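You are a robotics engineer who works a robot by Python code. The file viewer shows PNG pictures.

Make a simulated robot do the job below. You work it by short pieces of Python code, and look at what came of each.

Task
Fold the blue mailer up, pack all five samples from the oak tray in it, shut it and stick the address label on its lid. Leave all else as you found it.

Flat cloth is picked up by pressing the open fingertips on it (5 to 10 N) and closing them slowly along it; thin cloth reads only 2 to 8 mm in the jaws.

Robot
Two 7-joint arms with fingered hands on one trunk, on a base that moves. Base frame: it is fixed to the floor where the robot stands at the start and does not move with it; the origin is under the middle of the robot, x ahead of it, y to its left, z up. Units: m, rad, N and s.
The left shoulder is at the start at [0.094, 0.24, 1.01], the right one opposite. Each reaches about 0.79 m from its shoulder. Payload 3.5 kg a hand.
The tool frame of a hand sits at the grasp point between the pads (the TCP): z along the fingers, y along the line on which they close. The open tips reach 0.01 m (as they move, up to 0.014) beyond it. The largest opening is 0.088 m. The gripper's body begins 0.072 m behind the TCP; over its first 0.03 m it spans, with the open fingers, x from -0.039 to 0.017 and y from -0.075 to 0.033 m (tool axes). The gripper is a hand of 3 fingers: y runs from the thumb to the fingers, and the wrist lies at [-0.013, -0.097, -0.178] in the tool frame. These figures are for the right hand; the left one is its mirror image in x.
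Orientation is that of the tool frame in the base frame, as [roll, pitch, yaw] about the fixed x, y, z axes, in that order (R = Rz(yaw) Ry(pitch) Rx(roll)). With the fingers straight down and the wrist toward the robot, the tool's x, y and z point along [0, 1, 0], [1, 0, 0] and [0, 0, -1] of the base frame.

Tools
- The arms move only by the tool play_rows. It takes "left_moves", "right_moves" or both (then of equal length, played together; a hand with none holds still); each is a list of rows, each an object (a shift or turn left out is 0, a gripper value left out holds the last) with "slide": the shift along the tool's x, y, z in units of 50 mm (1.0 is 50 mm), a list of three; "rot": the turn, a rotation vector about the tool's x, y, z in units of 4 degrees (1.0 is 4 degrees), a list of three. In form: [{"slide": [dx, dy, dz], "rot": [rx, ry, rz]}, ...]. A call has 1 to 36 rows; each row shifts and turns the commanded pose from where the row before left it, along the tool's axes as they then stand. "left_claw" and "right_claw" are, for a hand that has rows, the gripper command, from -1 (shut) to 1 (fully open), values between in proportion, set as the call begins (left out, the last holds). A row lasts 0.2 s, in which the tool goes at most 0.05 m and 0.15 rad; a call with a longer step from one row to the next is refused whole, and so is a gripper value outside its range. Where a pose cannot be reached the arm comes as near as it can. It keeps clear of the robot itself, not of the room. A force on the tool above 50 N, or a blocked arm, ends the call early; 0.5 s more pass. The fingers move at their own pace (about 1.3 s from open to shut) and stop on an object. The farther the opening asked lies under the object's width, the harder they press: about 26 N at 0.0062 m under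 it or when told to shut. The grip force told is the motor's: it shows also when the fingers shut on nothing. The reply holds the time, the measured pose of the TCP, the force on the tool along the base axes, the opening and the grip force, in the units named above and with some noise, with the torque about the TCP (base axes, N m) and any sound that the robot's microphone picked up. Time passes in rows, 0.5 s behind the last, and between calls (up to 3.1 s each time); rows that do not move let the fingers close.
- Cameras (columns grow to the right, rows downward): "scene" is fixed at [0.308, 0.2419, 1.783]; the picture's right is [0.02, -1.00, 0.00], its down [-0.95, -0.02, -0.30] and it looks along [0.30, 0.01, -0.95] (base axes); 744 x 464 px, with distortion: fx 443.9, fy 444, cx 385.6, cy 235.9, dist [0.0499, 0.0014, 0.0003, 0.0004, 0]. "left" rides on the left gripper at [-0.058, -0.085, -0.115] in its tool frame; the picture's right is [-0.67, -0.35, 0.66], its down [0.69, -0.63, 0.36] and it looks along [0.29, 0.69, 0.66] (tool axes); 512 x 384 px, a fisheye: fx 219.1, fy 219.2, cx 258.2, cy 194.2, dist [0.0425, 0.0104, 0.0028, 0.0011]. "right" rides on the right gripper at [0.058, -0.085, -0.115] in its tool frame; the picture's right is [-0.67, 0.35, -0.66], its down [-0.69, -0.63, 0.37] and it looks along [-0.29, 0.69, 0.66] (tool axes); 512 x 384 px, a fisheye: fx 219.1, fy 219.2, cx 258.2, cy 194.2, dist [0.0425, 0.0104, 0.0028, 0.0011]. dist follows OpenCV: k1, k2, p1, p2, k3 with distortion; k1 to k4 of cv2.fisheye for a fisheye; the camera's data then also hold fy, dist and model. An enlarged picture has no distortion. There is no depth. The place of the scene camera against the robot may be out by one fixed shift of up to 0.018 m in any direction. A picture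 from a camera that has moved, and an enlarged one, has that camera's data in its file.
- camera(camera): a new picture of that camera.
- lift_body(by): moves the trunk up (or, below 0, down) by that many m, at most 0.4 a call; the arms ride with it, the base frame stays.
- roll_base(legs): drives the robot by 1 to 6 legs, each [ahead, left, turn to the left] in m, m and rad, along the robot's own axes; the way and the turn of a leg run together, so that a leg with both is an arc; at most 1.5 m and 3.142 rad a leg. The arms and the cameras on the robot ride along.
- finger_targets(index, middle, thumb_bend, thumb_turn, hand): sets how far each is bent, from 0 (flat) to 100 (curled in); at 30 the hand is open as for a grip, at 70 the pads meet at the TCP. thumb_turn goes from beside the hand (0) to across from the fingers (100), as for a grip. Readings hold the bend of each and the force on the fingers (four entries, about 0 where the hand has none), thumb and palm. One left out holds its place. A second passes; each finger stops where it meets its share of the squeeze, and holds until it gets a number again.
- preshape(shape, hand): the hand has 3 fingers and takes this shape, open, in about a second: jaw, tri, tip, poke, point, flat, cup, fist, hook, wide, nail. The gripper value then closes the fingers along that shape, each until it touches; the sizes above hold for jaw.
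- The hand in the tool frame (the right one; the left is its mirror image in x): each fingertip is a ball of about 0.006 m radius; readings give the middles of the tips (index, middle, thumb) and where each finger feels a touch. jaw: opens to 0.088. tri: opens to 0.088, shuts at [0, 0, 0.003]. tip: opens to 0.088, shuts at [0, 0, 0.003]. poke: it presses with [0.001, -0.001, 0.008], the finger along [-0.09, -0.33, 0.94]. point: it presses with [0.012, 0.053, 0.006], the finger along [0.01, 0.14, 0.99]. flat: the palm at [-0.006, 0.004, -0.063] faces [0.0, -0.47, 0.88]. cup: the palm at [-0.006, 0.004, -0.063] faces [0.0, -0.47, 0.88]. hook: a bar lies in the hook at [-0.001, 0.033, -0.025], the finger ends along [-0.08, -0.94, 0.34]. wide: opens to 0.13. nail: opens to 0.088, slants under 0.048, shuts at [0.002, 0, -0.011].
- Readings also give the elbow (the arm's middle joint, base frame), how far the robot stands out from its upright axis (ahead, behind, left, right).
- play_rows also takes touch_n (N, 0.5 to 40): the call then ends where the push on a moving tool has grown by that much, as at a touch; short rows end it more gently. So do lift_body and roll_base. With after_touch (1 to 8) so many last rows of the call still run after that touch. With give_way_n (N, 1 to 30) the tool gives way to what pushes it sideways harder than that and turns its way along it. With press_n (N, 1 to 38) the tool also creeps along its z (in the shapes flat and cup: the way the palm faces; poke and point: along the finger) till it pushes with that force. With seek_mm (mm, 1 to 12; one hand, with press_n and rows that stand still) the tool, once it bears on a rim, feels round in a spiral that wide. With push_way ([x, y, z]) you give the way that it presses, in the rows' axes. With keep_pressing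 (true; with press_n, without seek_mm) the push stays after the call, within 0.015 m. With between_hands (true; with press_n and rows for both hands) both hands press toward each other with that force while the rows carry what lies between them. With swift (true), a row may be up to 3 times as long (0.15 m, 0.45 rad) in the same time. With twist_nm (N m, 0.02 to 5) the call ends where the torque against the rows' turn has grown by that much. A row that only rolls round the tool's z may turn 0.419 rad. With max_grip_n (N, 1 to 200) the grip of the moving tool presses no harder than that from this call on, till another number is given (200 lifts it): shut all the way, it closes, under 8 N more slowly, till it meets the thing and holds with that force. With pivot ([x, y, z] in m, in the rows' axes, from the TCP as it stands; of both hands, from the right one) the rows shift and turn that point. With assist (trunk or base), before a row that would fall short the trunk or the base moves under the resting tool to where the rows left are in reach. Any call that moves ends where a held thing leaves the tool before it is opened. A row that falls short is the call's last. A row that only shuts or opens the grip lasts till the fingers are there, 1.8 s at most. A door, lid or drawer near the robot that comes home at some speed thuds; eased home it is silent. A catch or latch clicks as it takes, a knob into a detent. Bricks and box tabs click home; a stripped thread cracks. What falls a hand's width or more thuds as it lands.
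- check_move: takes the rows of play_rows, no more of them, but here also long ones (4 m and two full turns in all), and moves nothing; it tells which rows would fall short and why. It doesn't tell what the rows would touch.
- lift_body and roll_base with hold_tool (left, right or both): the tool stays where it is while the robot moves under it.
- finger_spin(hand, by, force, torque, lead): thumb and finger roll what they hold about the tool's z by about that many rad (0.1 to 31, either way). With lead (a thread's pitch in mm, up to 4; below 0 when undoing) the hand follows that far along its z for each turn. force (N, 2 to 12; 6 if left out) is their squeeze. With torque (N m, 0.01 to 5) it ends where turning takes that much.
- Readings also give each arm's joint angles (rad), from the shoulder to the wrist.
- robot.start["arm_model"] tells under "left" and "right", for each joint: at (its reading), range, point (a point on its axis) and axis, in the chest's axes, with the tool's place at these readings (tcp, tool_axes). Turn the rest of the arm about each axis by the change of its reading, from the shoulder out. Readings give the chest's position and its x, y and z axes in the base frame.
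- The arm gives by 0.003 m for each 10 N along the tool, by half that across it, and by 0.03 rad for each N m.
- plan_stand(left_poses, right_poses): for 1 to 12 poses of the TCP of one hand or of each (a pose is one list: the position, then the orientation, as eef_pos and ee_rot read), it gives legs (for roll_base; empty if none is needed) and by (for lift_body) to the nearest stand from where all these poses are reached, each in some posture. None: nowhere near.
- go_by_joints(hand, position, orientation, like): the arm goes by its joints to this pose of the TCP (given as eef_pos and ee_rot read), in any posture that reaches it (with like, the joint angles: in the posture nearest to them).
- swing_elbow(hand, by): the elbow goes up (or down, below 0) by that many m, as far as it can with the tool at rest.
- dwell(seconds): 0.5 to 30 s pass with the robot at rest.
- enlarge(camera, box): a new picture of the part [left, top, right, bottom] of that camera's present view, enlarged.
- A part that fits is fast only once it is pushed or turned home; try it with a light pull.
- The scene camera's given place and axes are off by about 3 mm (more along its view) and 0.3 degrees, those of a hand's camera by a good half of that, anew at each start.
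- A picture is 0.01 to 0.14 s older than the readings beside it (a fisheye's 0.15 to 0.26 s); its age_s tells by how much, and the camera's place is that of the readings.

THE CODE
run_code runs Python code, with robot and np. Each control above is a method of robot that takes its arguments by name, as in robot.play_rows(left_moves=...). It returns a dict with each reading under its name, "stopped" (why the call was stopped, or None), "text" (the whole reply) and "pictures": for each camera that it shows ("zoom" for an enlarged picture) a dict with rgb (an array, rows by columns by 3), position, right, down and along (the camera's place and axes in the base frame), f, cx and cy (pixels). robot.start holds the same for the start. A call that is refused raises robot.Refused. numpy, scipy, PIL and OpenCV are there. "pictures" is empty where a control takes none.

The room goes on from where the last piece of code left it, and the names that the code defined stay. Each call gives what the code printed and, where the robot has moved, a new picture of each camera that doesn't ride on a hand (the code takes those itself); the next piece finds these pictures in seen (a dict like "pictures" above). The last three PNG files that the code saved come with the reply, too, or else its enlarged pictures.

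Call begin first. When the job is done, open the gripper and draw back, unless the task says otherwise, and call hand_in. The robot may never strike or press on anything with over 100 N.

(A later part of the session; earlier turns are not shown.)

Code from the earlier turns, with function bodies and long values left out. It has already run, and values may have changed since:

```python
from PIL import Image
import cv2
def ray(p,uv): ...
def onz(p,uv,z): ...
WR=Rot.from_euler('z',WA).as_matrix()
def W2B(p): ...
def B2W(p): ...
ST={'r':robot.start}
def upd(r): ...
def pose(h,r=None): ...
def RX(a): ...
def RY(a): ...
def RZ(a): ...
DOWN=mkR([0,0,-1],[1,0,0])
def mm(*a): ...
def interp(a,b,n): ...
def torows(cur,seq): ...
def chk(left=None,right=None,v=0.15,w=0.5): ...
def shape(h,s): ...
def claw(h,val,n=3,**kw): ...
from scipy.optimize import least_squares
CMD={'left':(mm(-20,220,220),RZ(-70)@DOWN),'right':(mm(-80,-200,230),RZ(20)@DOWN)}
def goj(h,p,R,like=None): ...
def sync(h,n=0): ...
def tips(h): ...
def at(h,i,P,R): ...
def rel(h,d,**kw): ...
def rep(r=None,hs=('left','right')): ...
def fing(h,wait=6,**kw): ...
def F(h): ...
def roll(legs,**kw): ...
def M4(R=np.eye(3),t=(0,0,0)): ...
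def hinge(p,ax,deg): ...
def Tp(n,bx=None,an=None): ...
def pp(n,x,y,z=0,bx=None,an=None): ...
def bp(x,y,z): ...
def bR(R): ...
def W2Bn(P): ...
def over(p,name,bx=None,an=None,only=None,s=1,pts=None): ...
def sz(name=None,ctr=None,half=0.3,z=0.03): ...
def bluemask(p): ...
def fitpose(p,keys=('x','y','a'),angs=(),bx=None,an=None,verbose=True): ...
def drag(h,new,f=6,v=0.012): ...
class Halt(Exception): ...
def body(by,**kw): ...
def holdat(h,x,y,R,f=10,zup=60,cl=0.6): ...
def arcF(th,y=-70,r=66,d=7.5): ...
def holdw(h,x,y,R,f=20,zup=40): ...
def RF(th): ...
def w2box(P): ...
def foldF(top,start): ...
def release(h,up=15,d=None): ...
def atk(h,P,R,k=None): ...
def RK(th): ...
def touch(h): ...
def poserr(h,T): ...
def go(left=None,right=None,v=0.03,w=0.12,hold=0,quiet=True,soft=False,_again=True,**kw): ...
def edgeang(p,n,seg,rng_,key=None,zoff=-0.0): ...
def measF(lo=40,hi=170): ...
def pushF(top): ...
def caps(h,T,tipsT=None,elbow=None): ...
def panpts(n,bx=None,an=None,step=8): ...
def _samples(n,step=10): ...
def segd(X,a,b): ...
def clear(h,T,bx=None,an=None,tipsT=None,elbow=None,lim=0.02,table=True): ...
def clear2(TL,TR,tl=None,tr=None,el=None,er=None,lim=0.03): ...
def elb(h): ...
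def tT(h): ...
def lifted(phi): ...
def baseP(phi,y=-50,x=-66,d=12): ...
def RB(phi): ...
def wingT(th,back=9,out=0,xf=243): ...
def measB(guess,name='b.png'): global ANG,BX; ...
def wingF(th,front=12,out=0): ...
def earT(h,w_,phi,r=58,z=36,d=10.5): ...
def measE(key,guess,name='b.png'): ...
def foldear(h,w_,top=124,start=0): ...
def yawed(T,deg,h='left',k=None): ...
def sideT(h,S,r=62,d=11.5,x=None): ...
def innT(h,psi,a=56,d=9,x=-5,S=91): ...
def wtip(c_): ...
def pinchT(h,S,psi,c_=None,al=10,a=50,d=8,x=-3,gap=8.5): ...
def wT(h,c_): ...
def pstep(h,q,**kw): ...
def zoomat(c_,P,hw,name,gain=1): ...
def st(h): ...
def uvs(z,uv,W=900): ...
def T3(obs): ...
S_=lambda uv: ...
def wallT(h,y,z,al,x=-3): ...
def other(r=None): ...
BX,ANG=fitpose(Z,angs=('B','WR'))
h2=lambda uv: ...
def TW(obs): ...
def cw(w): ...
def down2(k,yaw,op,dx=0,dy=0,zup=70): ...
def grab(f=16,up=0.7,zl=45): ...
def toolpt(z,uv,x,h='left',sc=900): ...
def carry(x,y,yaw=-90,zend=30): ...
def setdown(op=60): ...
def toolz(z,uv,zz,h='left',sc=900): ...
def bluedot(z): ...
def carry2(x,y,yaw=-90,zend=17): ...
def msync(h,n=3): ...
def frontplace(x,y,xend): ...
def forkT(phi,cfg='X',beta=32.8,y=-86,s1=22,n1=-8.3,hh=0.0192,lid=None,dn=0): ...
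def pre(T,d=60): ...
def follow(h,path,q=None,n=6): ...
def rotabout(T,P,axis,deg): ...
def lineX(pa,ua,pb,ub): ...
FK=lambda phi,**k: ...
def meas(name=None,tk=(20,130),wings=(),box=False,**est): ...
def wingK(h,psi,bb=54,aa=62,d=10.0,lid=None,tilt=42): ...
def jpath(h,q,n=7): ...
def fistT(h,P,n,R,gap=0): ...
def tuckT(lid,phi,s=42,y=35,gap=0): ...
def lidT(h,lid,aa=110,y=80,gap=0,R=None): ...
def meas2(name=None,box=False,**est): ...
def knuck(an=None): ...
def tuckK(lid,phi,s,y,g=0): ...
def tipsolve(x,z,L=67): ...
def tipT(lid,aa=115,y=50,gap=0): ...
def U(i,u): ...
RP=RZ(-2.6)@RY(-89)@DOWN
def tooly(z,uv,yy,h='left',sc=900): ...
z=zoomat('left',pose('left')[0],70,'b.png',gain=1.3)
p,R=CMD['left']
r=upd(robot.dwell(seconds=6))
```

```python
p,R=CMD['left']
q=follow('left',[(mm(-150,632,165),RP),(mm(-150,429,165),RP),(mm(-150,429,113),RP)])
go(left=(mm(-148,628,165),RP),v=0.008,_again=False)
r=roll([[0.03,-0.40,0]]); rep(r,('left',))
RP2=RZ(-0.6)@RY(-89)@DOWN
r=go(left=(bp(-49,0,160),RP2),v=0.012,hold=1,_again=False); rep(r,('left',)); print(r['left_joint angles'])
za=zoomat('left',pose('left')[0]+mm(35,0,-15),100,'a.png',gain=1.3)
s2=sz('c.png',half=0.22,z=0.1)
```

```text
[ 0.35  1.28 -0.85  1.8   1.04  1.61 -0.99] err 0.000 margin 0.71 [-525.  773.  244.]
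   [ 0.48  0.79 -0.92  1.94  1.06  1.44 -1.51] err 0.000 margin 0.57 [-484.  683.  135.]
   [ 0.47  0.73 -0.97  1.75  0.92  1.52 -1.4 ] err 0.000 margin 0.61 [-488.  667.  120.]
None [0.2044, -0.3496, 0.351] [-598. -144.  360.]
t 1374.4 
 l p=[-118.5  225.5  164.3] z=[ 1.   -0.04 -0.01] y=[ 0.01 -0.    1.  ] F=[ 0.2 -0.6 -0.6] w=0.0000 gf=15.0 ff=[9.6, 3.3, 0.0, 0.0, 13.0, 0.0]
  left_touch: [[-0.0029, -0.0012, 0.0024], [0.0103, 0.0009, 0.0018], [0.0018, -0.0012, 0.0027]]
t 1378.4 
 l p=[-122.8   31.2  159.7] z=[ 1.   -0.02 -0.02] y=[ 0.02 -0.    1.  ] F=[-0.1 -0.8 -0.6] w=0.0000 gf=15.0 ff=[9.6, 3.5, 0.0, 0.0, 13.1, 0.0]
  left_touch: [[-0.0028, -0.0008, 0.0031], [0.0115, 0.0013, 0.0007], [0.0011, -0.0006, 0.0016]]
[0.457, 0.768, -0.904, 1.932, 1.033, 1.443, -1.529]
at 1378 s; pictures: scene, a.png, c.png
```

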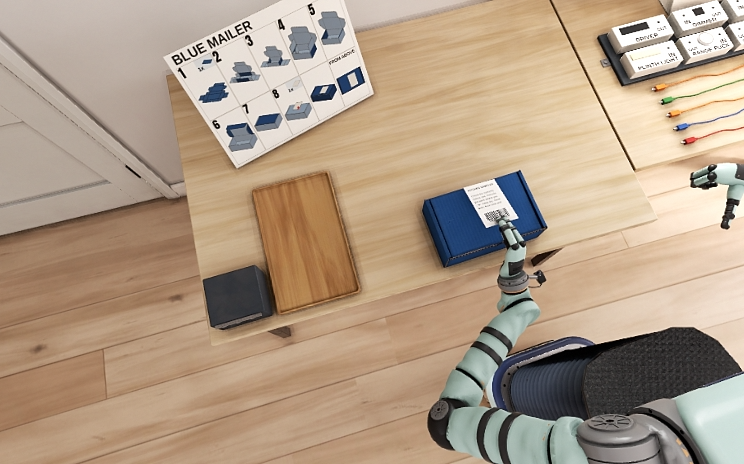

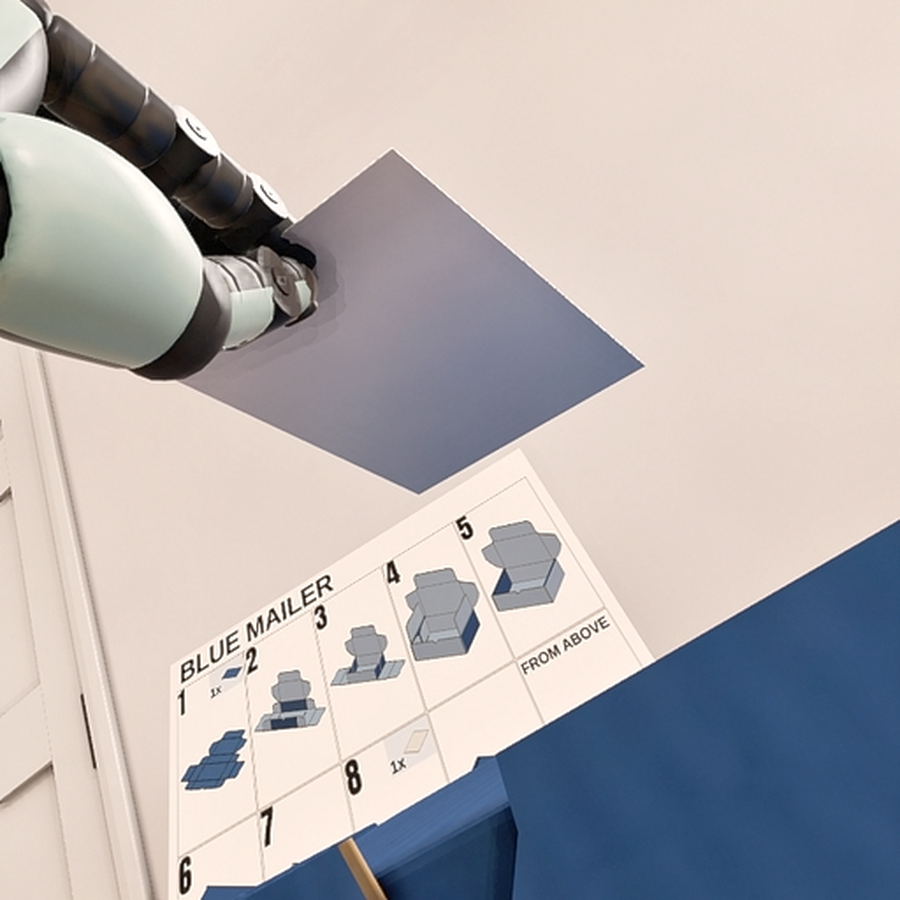

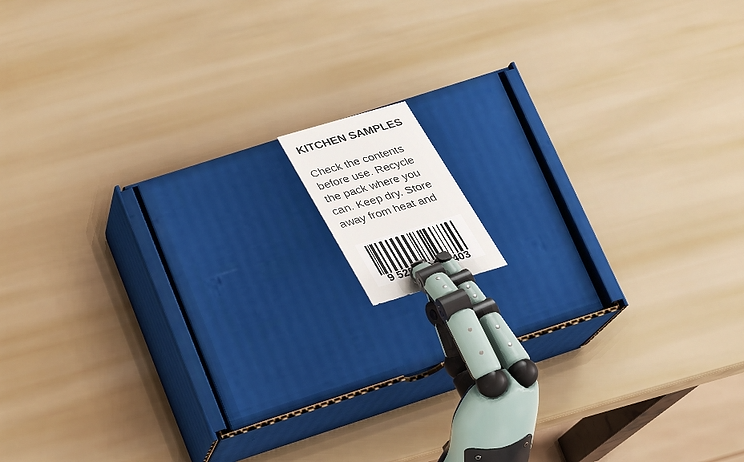

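```python
LW,LL=76.3,115.5
LP=np.array([[LL/2,LW/2,0],[LL/2,-LW/2,0],[-LL/2,-LW/2,0],[-LL/2,LW/2,0]])/1000  # far left, far right, near right, near left
def fitlabel(obs,x0):
    def f(v):
        R=RZ(v[5])@RY(v[4])@RX(v[3]); out=[]
        for p,i,uv in obs:
            X=W2B(v[:3]/1000+R@LP[i]); d=ray(p,[uv])[0]; o=np.array(p['position']); e=(X-o)-d*((X-o)@d); out+=list(e*1000)
        return out
    s=least_squares(f,x0); v=s.x; R=RZ(v[5])@RY(v[4])@RX(v[3])
    C=np.array([w2box(v[:3]/1000+R@q) for q in LP]); print('roll,pitch,yaw',np.round(v[3:],1),'rms %.1f'%np.sqrt(np.mean(s.fun**2)));print(np.round(C,1)); return v[:3]/1000,R
k=za['rgb'].shape[1]/900
obs=[(s2,0,(276,137)),(s2,1,(404,101)),(s2,2,(507,264)),(s2,3,(372,305)),(za,2,(393*k,148*k)),(za,1,(644*k,366*k)),(za,0,(418*k,494*k))]
Lc,LR=fitlabel(obs,[-65,30,145,0,12,0])
p,R=pose('left'); print('in tool',np.round(R.T@(Lc+LR@np.array([-LL/2000,0,0])-p)*1000,1))
```

```text
roll,pitch,yaw [ 5.5 13.9  1.3] rms 0.3
[[ 57.4  44.3 138.6]
 [ 58.2 -31.7 131.4]
 [-53.9 -35.4 159.2]
 [-54.6  40.6 166.3]]
in tool [ 0.6  3.  -2.7]
at 1378 s; pictures: none, as the robot has not moved
```

```python
def labeltarget(Lc,LR,far,pitch):
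    p,R=pose('left'); Rt=RZ(BX['a'])@RY(pitch); ct=far-Rt@np.array([LL/2000,0,0])
    Q=Rt@LR.T; return (ct+Q@(p-Lc),Q@R)
sync('left')
T=labeltarget(Lc,LR,bp(59.5,0,91),18.5); print(np.round(w2box(T[0]),1),np.round(T[1],2).T)
print('thumb',[np.round(toolpt(za,u,x),1) for u,x in (((283,280),-8),((240,348),-2),((170,380),-2))])
r=go(left=T,v=0.004,w=0.03,hold=1,touch_n=3,_again=False); rep(r,('left',))
za=zoomat('left',pose('left')[0]+mm(35,0,-15),100,'a.png',gain=1.3)
s2=sz('c.png',half=0.22,z=0.1)
```

```text
[-47.6  -0.9 124.5] [[ 0.02  1.   -0.09]
 [ 0.1   0.09  0.99]
 [ 1.   -0.03 -0.09]]
thumb [array([ -8. , -12.8, -11. ]), array([ -2. , -25.8, -23.7]), array([ -2. , -34.8, -42.9])]
t 1380.5 
 l p=[-117.2   26.3  125. ] z=[ 1.   -0.02 -0.09] y=[0.1  0.09 0.99] F=[ 0.1  0.2 -0.1] w=0.0000 gf=15.1 ff=[9.0, 3.4, 0.0, 0.0, 12.4, 0.1]
  left_touch: [[-0.0025, -0.0011, 0.0034], [0.0105, 0.0013, 0.0014], [0.0011, -0.001, 0.002]]
at 1381 s; pictures: scene, a.png, c.png
```

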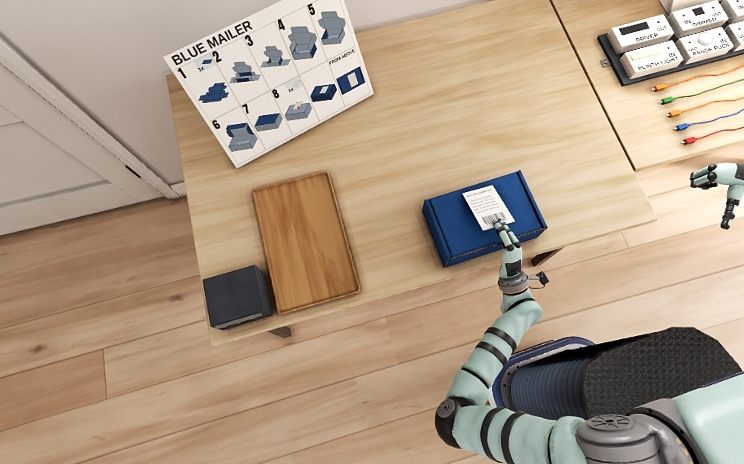

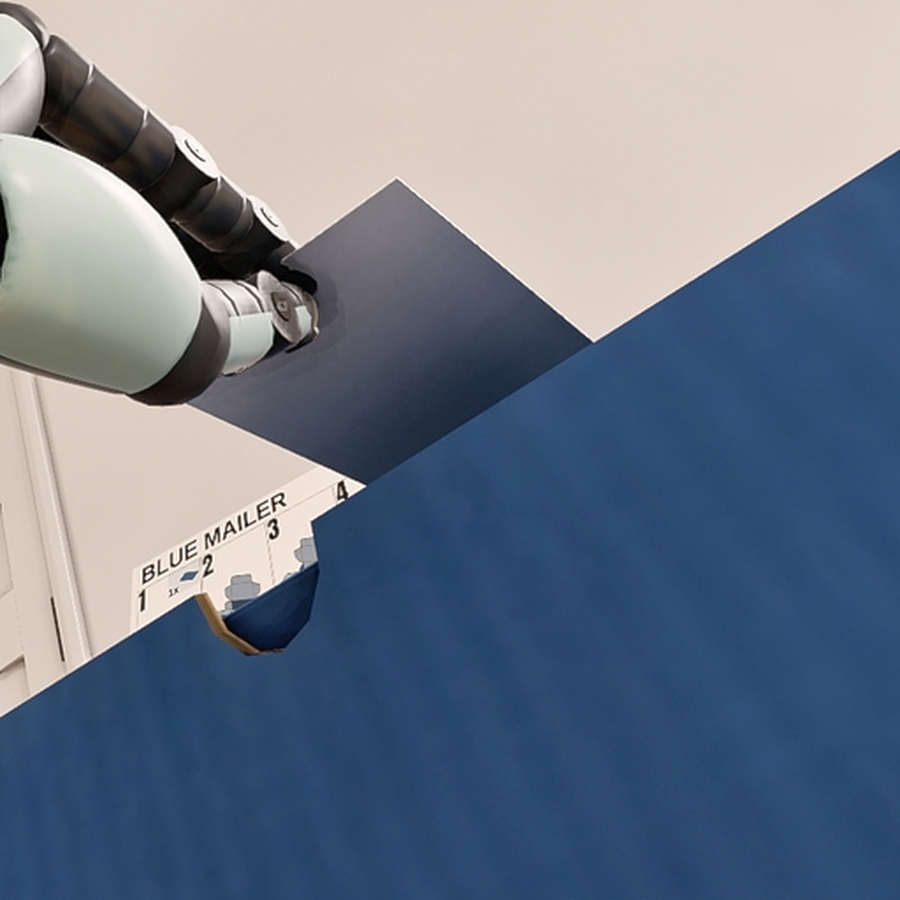

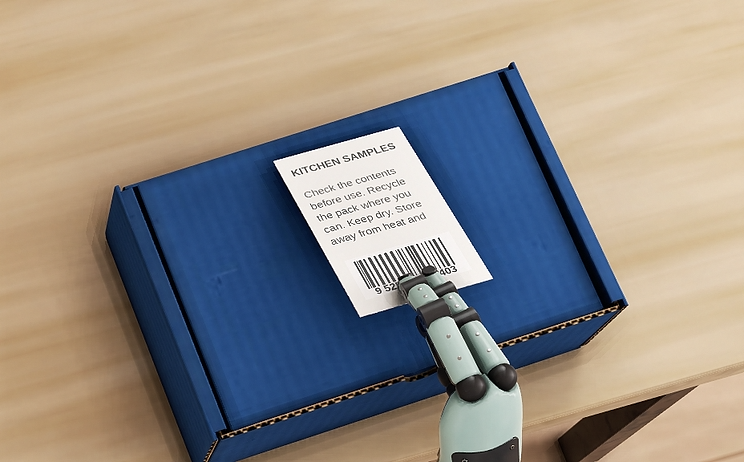

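```python
k=za['rgb'].shape[1]/900
obs=[(s2,0,(274,160)),(s2,1,(398,126)),(s2,2,(493,279)),(s2,3,(360,317)),(za,2,(398*k,178*k))]
Lc,LR=fitlabel(obs,list(Lc*1000)+[0,18,0])
sync('left')
pitch=np.degrees(np.arcsin(-LR[2,0]))
T=labeltarget(Lc,LR,bp(59.5,0,81.5),pitch); print(np.round(w2box(T[0]),1))
T2=(np.array([T[0][0],T[0][1],max(T[0][2]-0.004,0.110)]),T[1])
r=go(left=[(T[0]+mm(0,0,4),T[1]),T2],v=0.002,w=0.02,hold=1,touch_n=2.5,_again=False); rep(r,('left',))
za=zoomat('left',pose('left')[0]+mm(35,0,-15),100,'a.png',gain=1.3)
s2=sz('c.png',half=0.22,z=0.1)
```

```text
roll,pitch,yaw [ 3.4 17.3 -0.9] rms 0.5
[[ 61.1  36.4  94. ]
 [ 59.4 -39.8  89.6]
 [-50.9 -39.2 123.9]
 [-49.2  36.9 128.3]]
[-46.6  -1.7 114.8]
t 1382.5 
 l p=[-118.4   28.4  111.9] z=[ 1.  -0.  -0.1] y=[0.1  0.15 0.98] F=[ 0.1 -0.5 -0.6] w=0.0000 gf=14.6 ff=[8.9, 3.4, 0.0, 0.1, 12.3, 0.1]
  left_touch: [[-0.0028, -0.0011, 0.0027], [0.0101, 0.0011, 0.0022], [0.0007, -0.0002, 0.0027]]
at 1383 s; pictures: scene, a.png, c.png
```

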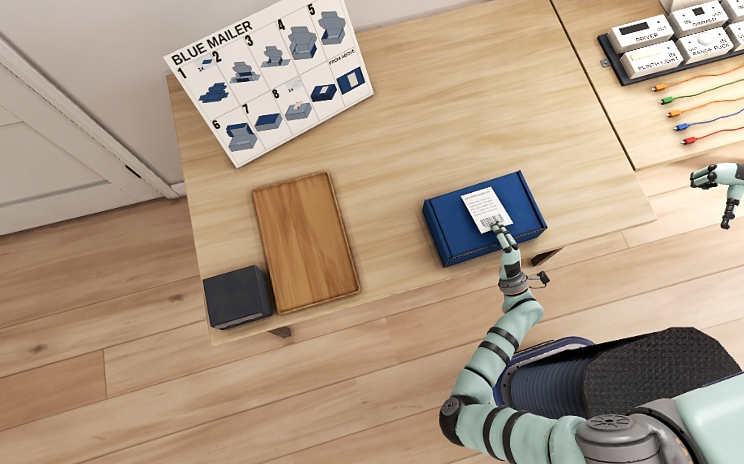

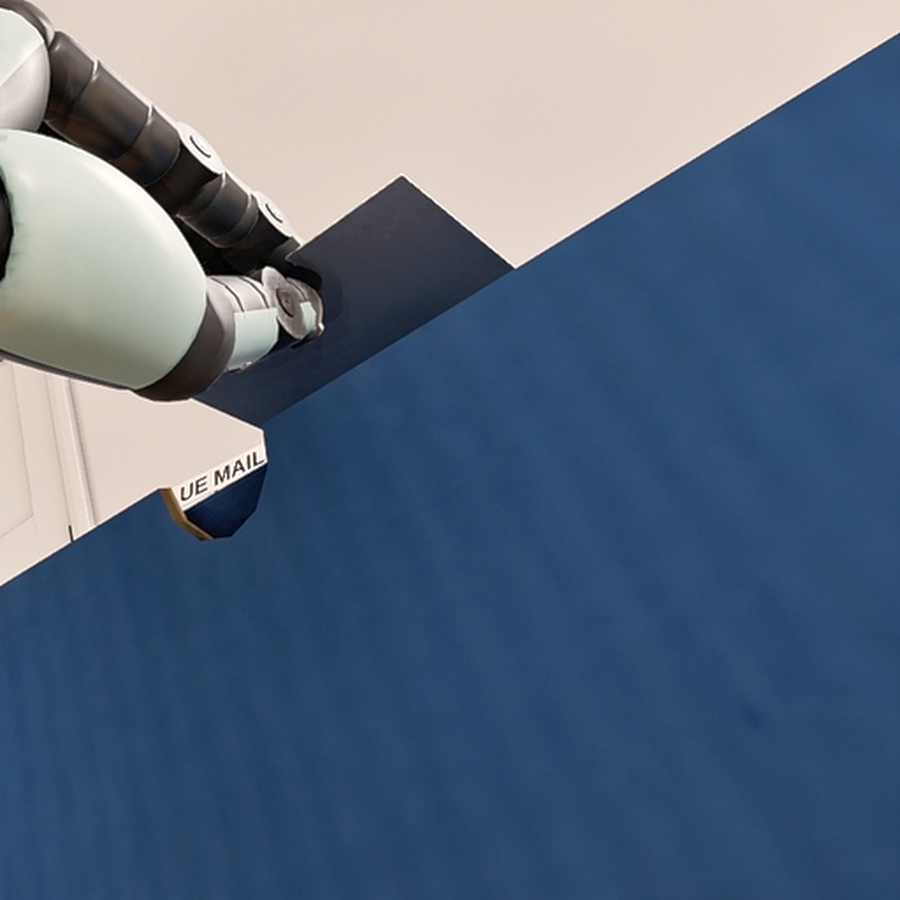

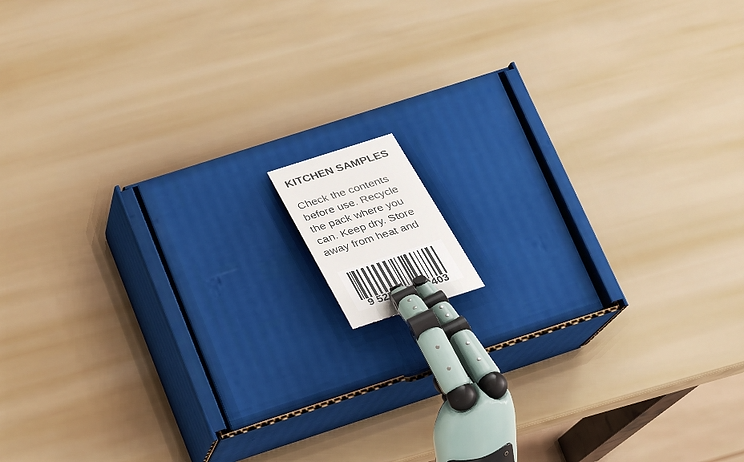

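```python
k=za['rgb'].shape[1]/900
obs=[(s2,0,(267,172)),(s2,1,(392,133)),(s2,2,(484,286)),(s2,3,(353,328)),(za,2,(402*k,174*k))]
Lc,LR=fitlabel(obs,list(Lc*1000)+[0,16,0])
far=w2box(Lc+LR@np.array([LL/2000,0,0])); print('far edge',np.round(far,1))
if abs(far[0]-59.5)<5 and abs(far[1])<5 and far[2]<84.5:
    r=claw('left',cw(7),n=3); rep(r,('left',))
    s3=sz('b.png',half=0.22,z=0.1)
    p,R=CMD['left']
    r=go(left=(p+mm(-14,0,0),R),v=0.002,hold=2,soft=True,_again=False); rep(r,('left',))
    r=go(left=(p+mm(-60,0,25),R),v=0.008,hold=1,soft=True)
s2=sz('c.png',half=0.22,z=0.1)
```

```text
roll,pitch,yaw [ 0.2 17.  -0.8] rms 0.3
[[ 60.2  38.   80.1]
 [ 59.9 -38.3  79.9]
 [-50.6 -37.9 113.7]
 [-50.2  38.4 113.9]]
far edge [60.  -0.1 80. ]
t 1384.3 
 l p=[-118.4   28.4  112. ] z=[ 1.  -0.  -0.1] y=[0.1  0.15 0.98] F=[0.6 0.5 0.5] w=0.0086 gf=0.1 ff=[0.0, 0.0, 0.0, 0.0, 0.1, 0.1]
t 1386.2 
 l p=[-131.6   28.8  110.9] z=[ 1.  -0.  -0.1] y=[0.1  0.15 0.98] F=[ 0.2  0.3 -0.2] w=0.0086 gf=0.1 ff=[0.1, 0.0, 0.0, 0.1, 0.0, 0.0]
at 1388 s; pictures: scene, b.png, c.png
```

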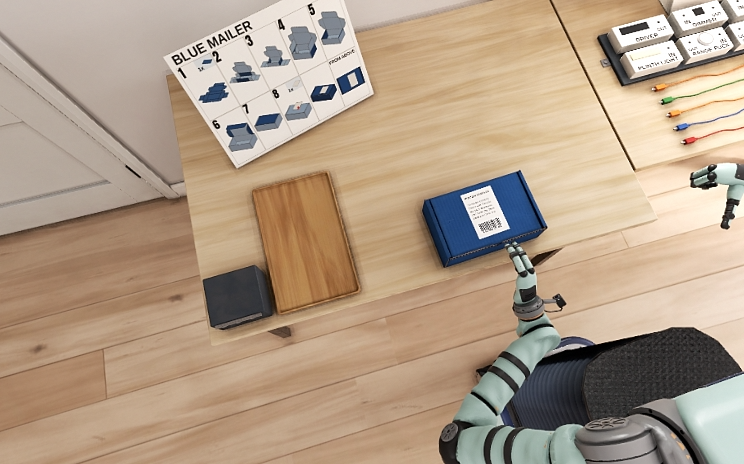

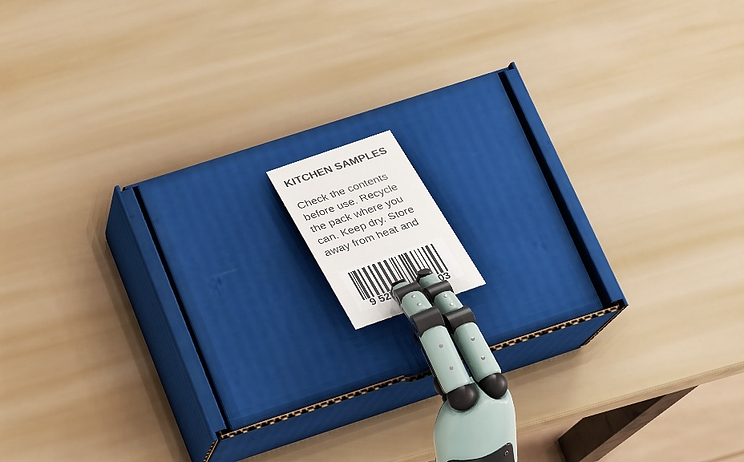

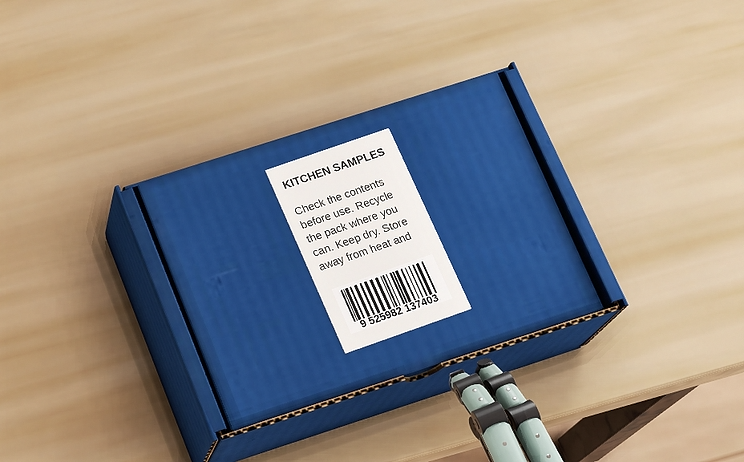

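```python
LAB0=s2
C0=np.array([w2box(B2W(x)) for x in onz(s2,[(265,170),(387,127),(472,308),(344,353)],0.720+0.0785)]); print(np.round(C0,1),np.round(C0.mean(0),1))
go(left=[(mm(-185,120,170),RP2),(mm(-170,260,200),RZ(-15)@RY(-70)@DOWN)],left_claw=0.3,max_grip_n=200)
roll([[0.02,0.14,0]]); rep(); print(ST['r']['left_joint angles'],ST['r']['right_joint angles'])
RK=bR(RZ(55)@RY(-8)@DOWN)
def lidP(x,y,gap=0):
    an=dict(ANG); M=Tp('lid',None,an); return fistT('right',pp('lid',155+77-x,y,-1.8,an=an),-M[:3,2],RK,gap)
pth=[(mm(-130,-90,170),RK),lidP(4,0,40),lidP(4,0,0),lidP(50,28,0),lidP(50,-28,0),lidP(-42,-28,0),lidP(-42,28,0)]
r=chk(right=pth); print(clear('right',lidP(4,0),tipsT=None))
```

```text
[[ 62.1  38.4  78.5]
 [ 64.9 -37.9  78.5]
 [-51.8 -40.7  78.5]
 [-53.7  36.8  78.5]] [ 5.3 -0.8 78.5]
None [0.1739, -0.2086, 0.345] [-576.   -2.  359.]
t 1392.7 
 l p=[-147.5  400.3  196.1] z=[ 0.9  -0.25 -0.35] y=[ 0.34 -0.09  0.94] F=[-0.5 -0.1  0.1] w=0.0550 gf=0.0 ff=[0.1, 0.0, 0.0, 0.0, 0.0, 0.1]
 r p=[-167.9 -201.1  192.4] z=[ 0.22  0.26 -0.94] y=[0.6  0.72 0.34] F=[-0.3  0.7 -0.7] w=0.0757 gf=0.0 ff=[0.1, 0.0, 0.1, 0.0, 0.0, 0.1]
[0.169, 1.817, -0.838, 2.066, 1.208, 1.454, -0.618] [0.389, 0.937, 0.073, 2.318, 1.688, -1.365, 0.297]
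every row is in reach
right fingertips at the last pose, as now bent (base frame): [[0.614, -0.001, 0.824], [0.627, -0.006, 0.823], [0.525, 0.001, 0.84]]
[]
at 1393 s; pictures: scene
```

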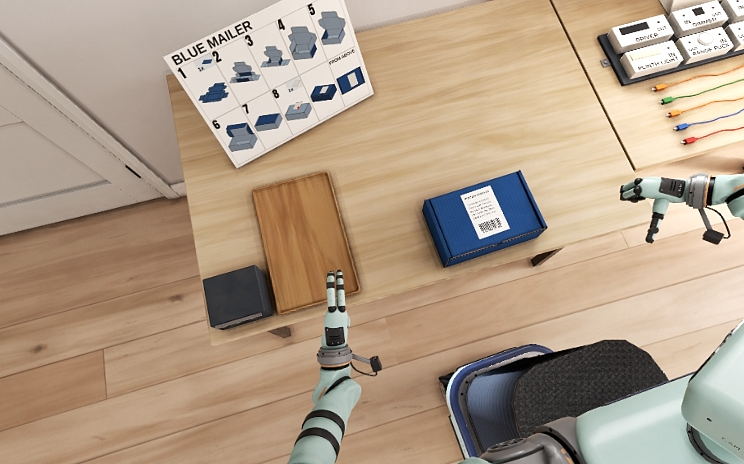

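```python
def dab(x,y,f=10,n=7):
    go(right=lidP(x,y,12),v=0.015)
    r=go(right=lidP(x,y,-6),v=0.003,touch_n=2.5)
    r=upd(robot.play_rows(right_moves=[{'slide':[0,0,0]}]*n,press_n=f)); sync('right')
    p,R=pose('right'); t=[u for u in (touch('right') or []) ] if False else None
    print((x,y),np.round(w2box(p),1),np.round(F('right'),1),r['right_finger forces'],touch('right'),[l for l in r['text'].split('\n') if 'heard' in l])
    release('right',6)
go(right=pth[:2],v=0.02)
dab(5,0,12,10)
s2=sz('b.png',half=0.22,z=0.1)
for x,y in ((50,24),(50,-24),(5,-26),(-40,-24),(-40,24),(5,26),(50,0),(-40,0)):
    dab(x,y)
go(right=[lidP(-20,-30,45),(mm(-150,-170,190),RK)])
s2=sz('c.png',half=0.22,z=0.1)
```

```text
(5, 0) [-3.5 -6.5 56.4] [ 2.  -1.7 12.2] [0.1, 12.1, 0.0, 0.1, 0.1, 0.0] [-, [-0.0089, 0.0183, -0.0201], -] []
(50, 24) [41.9 18.4 56.6] [-2.3 -0.4 10.6] [0.1, 9.5, 0.0, 0.1, 0.0, 0.0] [-, [-0.0097, 0.0177, -0.0205], -] []
(50, -24) [ 41.9 -32.2  56.5] [ 0.8 -0.3  9.8] [0.0, 10.4, 0.0, 0.1, 0.0, 0.1] [-, [-0.0088, 0.0182, -0.0207], -] []
(5, -26) [ -2.9 -32.8  55.3] [ 0.8 -1.5 11. ] [0.1, 10.1, 0.0, 0.1, 0.0, 0.1] [-, [-0.0092, 0.0166, -0.0195], -] []
(-40, -24) [-46.2 -32.4  54.9] [-1.1 -0.6  9.8] [0.0, 10.1, 0.0, 0.1, 0.1, 0.0] [-, [-0.0087, 0.0164, -0.0205], -] []
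(-40, 24) [-46.7  18.5  55. ] [-0.7 -1.7 10.5] [0.1, 9.6, 0.0, 0.0, 0.1, 0.1] [-, [-0.0091, 0.0162, -0.0202], -] []
(5, 26) [-2.  20.1 55.8] [ 1.3 -1.5 10.5] [0.1, 10.0, 0.1, 0.1, 0.0, 0.1] [-, [-0.0091, 0.0173, -0.0202], -] []
(50, 0) [45.  -5.7 58. ] [ 1.4 -1.8 10. ] [0.1, 10.2, 0.0, 0.0, 0.0, 0.1] [-, [-0.0089, 0.0183, -0.0206], -] []
(-40, 0) [-48.8  -6.7  54.9] [-0.8 -0.5 10.4] [0.0, 10.3, 0.0, 0.0, 0.0, 0.0] [-, [-0.0095, 0.0179, -0.0208], -] []
at 1449 s; pictures: scene, b.png, c.png
```

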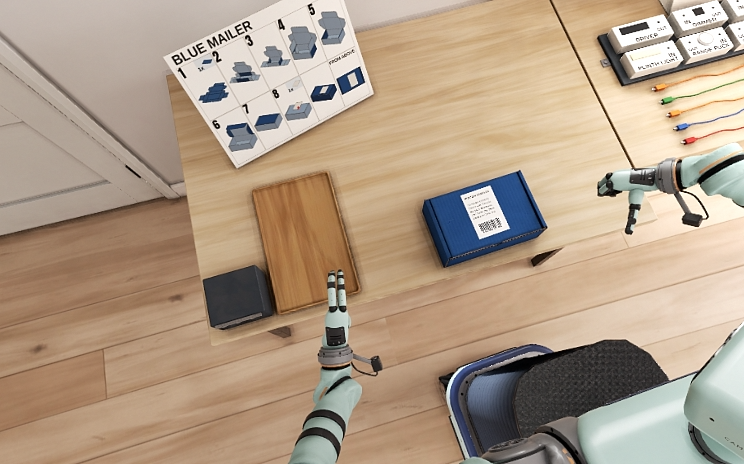

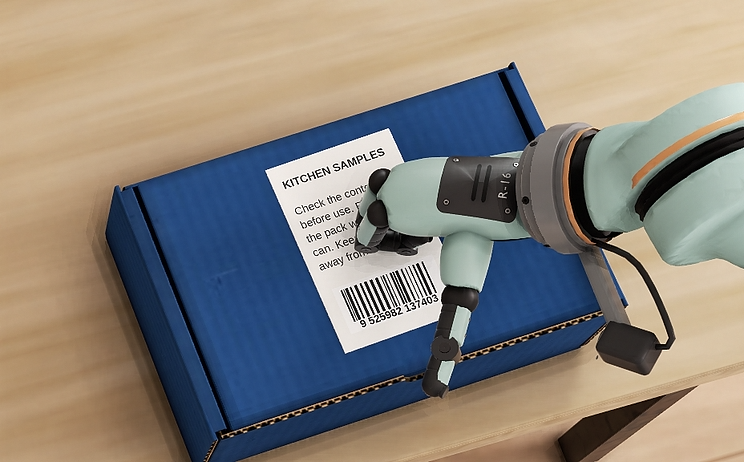

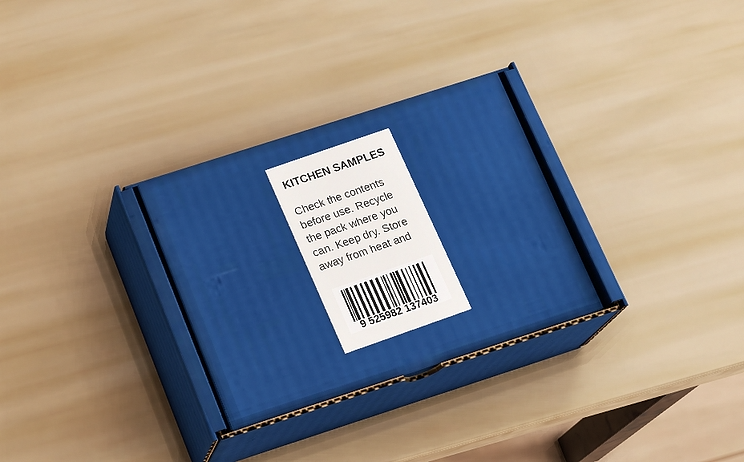

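```python
before=s2
go(right=[(mm(-130,-90,170),RK),lidP(-10,0,40),lidP(-10,0,12)],v=0.02)
r=go(right=lidP(-10,0,-6),v=0.002,touch_n=1.5)
r=upd(robot.play_rows(right_moves=[{'slide':[0,0,0]}]*4,press_n=2.5)); sync('right'); rep(r,('right',))
p,R=CMD['right']
rows=torows((p,R),interp((p,R),(p+mm(15,0,0.6),R),10))
r=upd(robot.play_rows(right_moves=rows,press_n=2.5)); sync('right'); rep(r,('right',))
release('right',10)
go(right=[lidP(-20,-30,45),(mm(-150,-170,190),RK)])
s2=sz('c.png',half=0.22,z=0.1)
def shift(a_,b_,box):
    g=lambda p:cv2.cvtColor(np.asarray(p['rgb']).astype(np.uint8),cv2.COLOR_RGB2GRAY)[box[1]:box[3],box[0]:box[2]].astype(np.float32)
    return np.round(cv2.phaseCorrelate(g(a_),g(b_),cv2.createHanningWindow((box[2]-box[0],box[3]-box[1]),cv2.CV_32F))[0],2)
print('label shift px',shift(before,s2,(270,130,470,350)),'box corner',shift(before,s2,(560,260,660,360)),'box left',shift(before,s2,(90,160,190,260)))
print('label since laid',shift(LAB0,s2,(270,130,470,340)))
```

```text
t 1455.5 
 r p=[-87.6  21.1  56.5] z=[ 0.08  0.11 -0.99] y=[0.58 0.81 0.14] F=[-0.6 -0.5  2. ] w=0.0757 gf=0.8 ff=[0.0, 2.4, 0.0, 0.0, 0.0, 0.0]
  right_touch: [-, [-0.0091, 0.0178, -0.0201], -]
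t 1457.8 
 r p=[-73.7  20.3  55.4] z=[ 0.08  0.12 -0.99] y=[0.57 0.81 0.14] F=[-1.9  0.9  4. ] w=0.0757 gf=1.4 ff=[0.0, 3.0, 0.0, 0.1, 0.0, 0.0]
  right_touch: [-, [-0.0083, 0.0172, -0.0198], -]
label shift px [0.  0.5] box corner [-0.02 -0.01] box left [0.01 0.05]
label since laid [-0.05  0.06]
at 1461 s; pictures: scene, c.png
```

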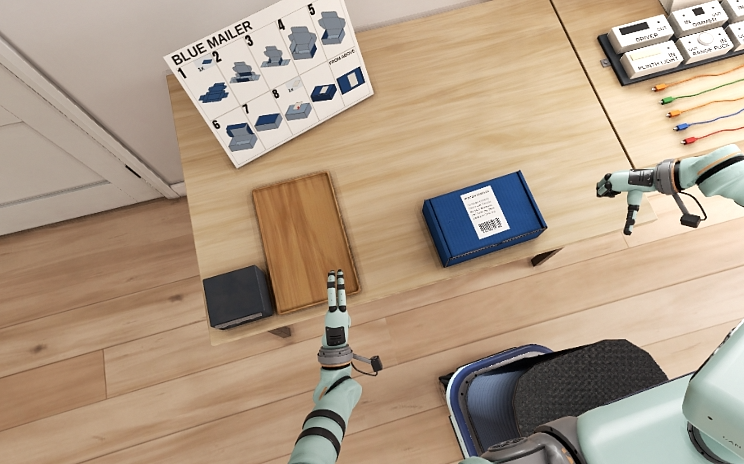

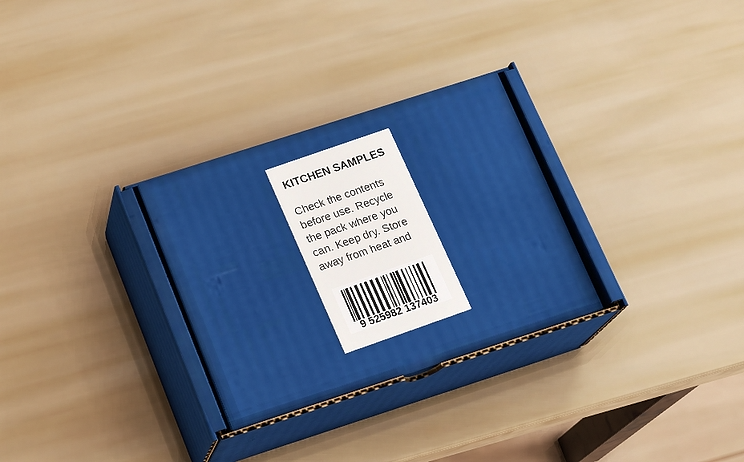

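```python
shape('right','jaw'); claw('left',1,n=3); claw('right',1,n=3)
zr=zoomat('right',bp(0,-40,50),110,'a.png',gain=1.3)
roll([[-0.14,0,0]])
sA=sz(half=0.22,z=0.1)
r=upd(robot.dwell(seconds=20)); rep()
sB=sz('c.png',half=0.22,z=0.1)
print('label/lid drift px',shift(sA,sB,(270,130,470,340)),'front',shift(sA,sB,(380,330,480,430)))
now=robot.camera(camera='scene')['pictures']['scene']; st0=robot.start['pictures']['scene']
for nm,bx_ in [('card',(170,10,370,160)),('tray far edge',(245,164,341,188)),('tray right edge',(336,200,368,300)),('dispenser',(246,260,278,324)),('neighbour',(600,10,740,90)),('cables',(650,80,742,148))]:
    print(nm,shift(st0,now,bx_))
Image.fromarray(np.vstack([np.asarray(st0['rgb']),np.asarray(now['rgb'])]).astype(np.uint8)).save('b.png')
```

```text
None [0.0416, -0.2583, 0.351] [-726.   -4.  359.]
t 1485.5 
 l p=[-289.9  399.4  196.5] z=[ 0.91 -0.25 -0.35] y=[ 0.33 -0.09  0.94] F=[ 1.1 -0.2 -0.3] w=0.0873 gf=0.1 ff=[0.0, 0.0, 0.0, 0.1, 0.0, 0.0]
 r p=[-290.  -169.1  188.5] z=[ 0.08  0.11 -0.99] y=[0.58 0.81 0.14] F=[ 0.3  0.5 -0.7] w=0.0876 gf=0.0 ff=[0.0, 0.0, 0.1, 0.0, 0.0, 0.0]
label/lid drift px [ 0. -0.] front [ 0.   -0.02]
card [-0.  0.]
tray far edge [ 0.06 -0.08]
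tray right edge [-0.6   0.01]
dispenser [-0.47 -2.18]
neighbour [ 0.   -0.01]
cables [-0.02  0.01]
at 1485 s; pictures: scene, a.png, c.png, b.png
```

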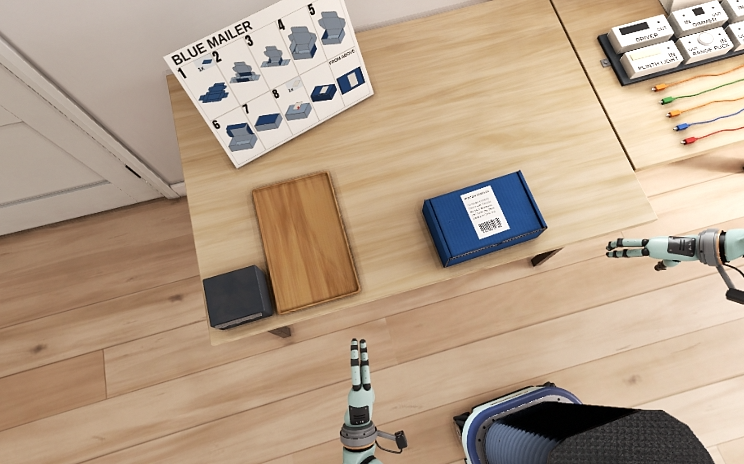

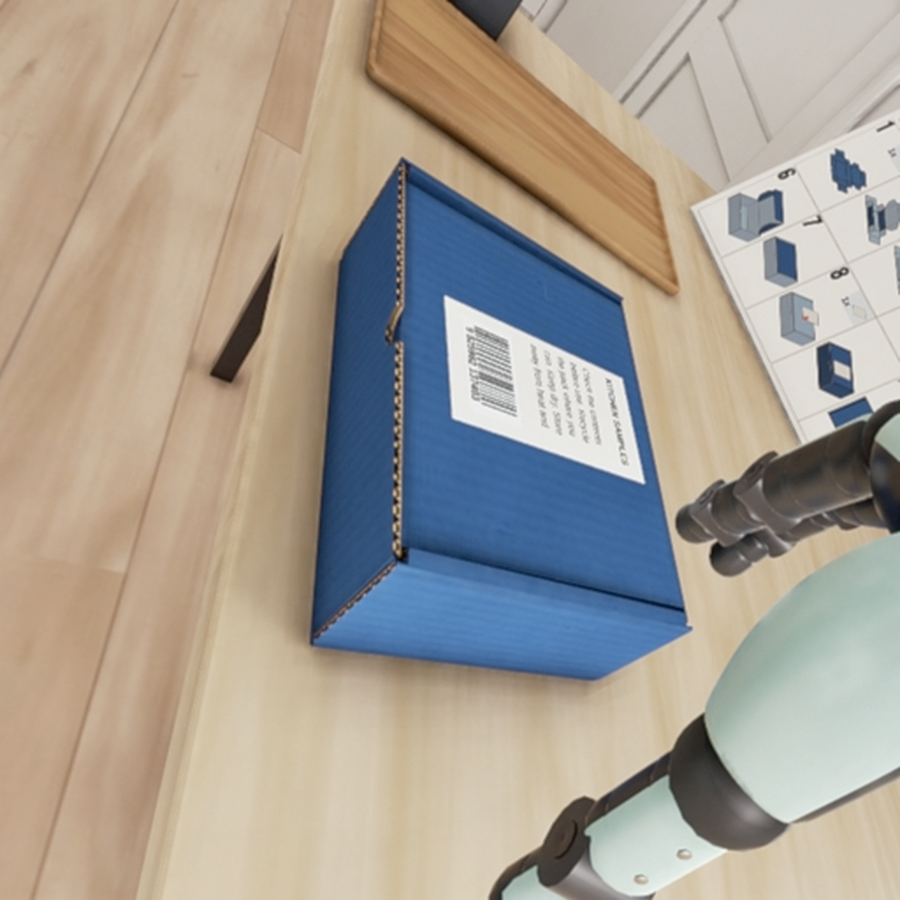

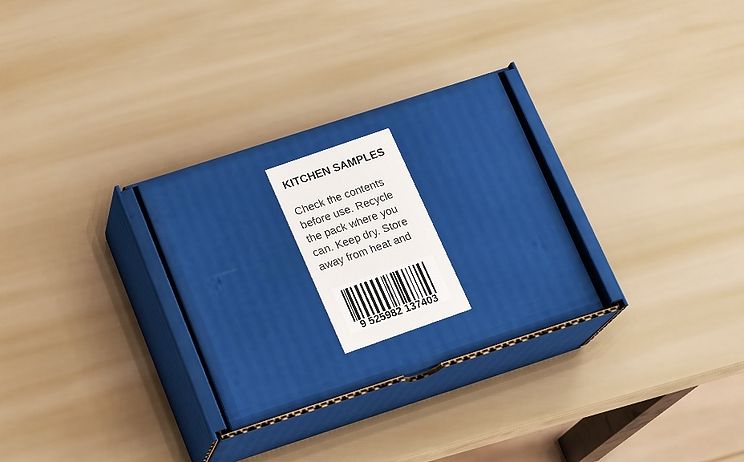

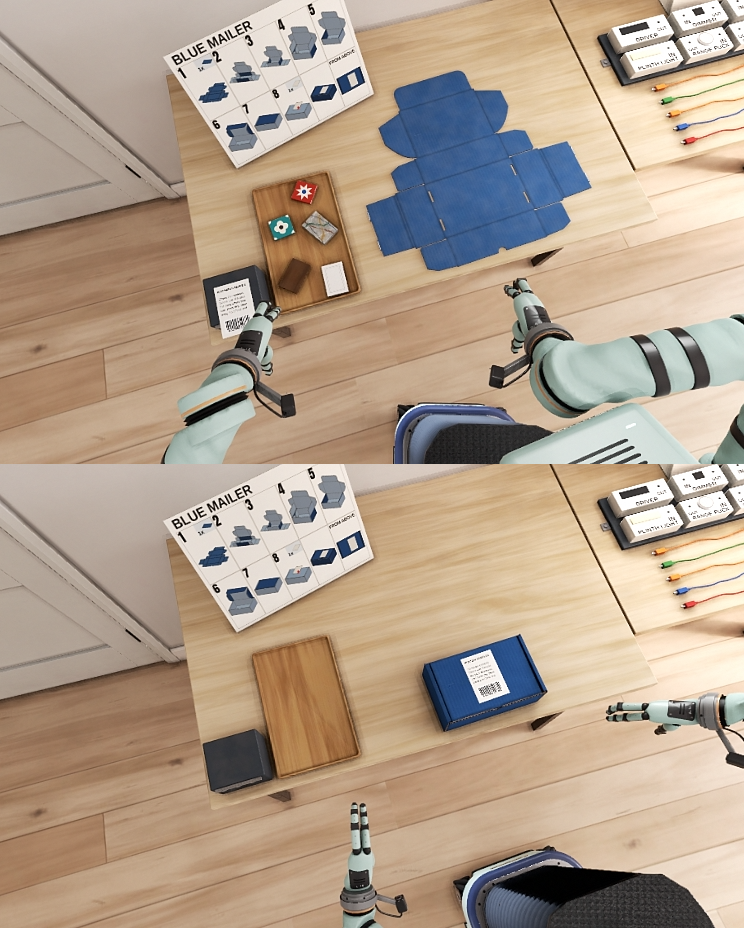

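Request:
hand_in()

```text
Handed in.
```

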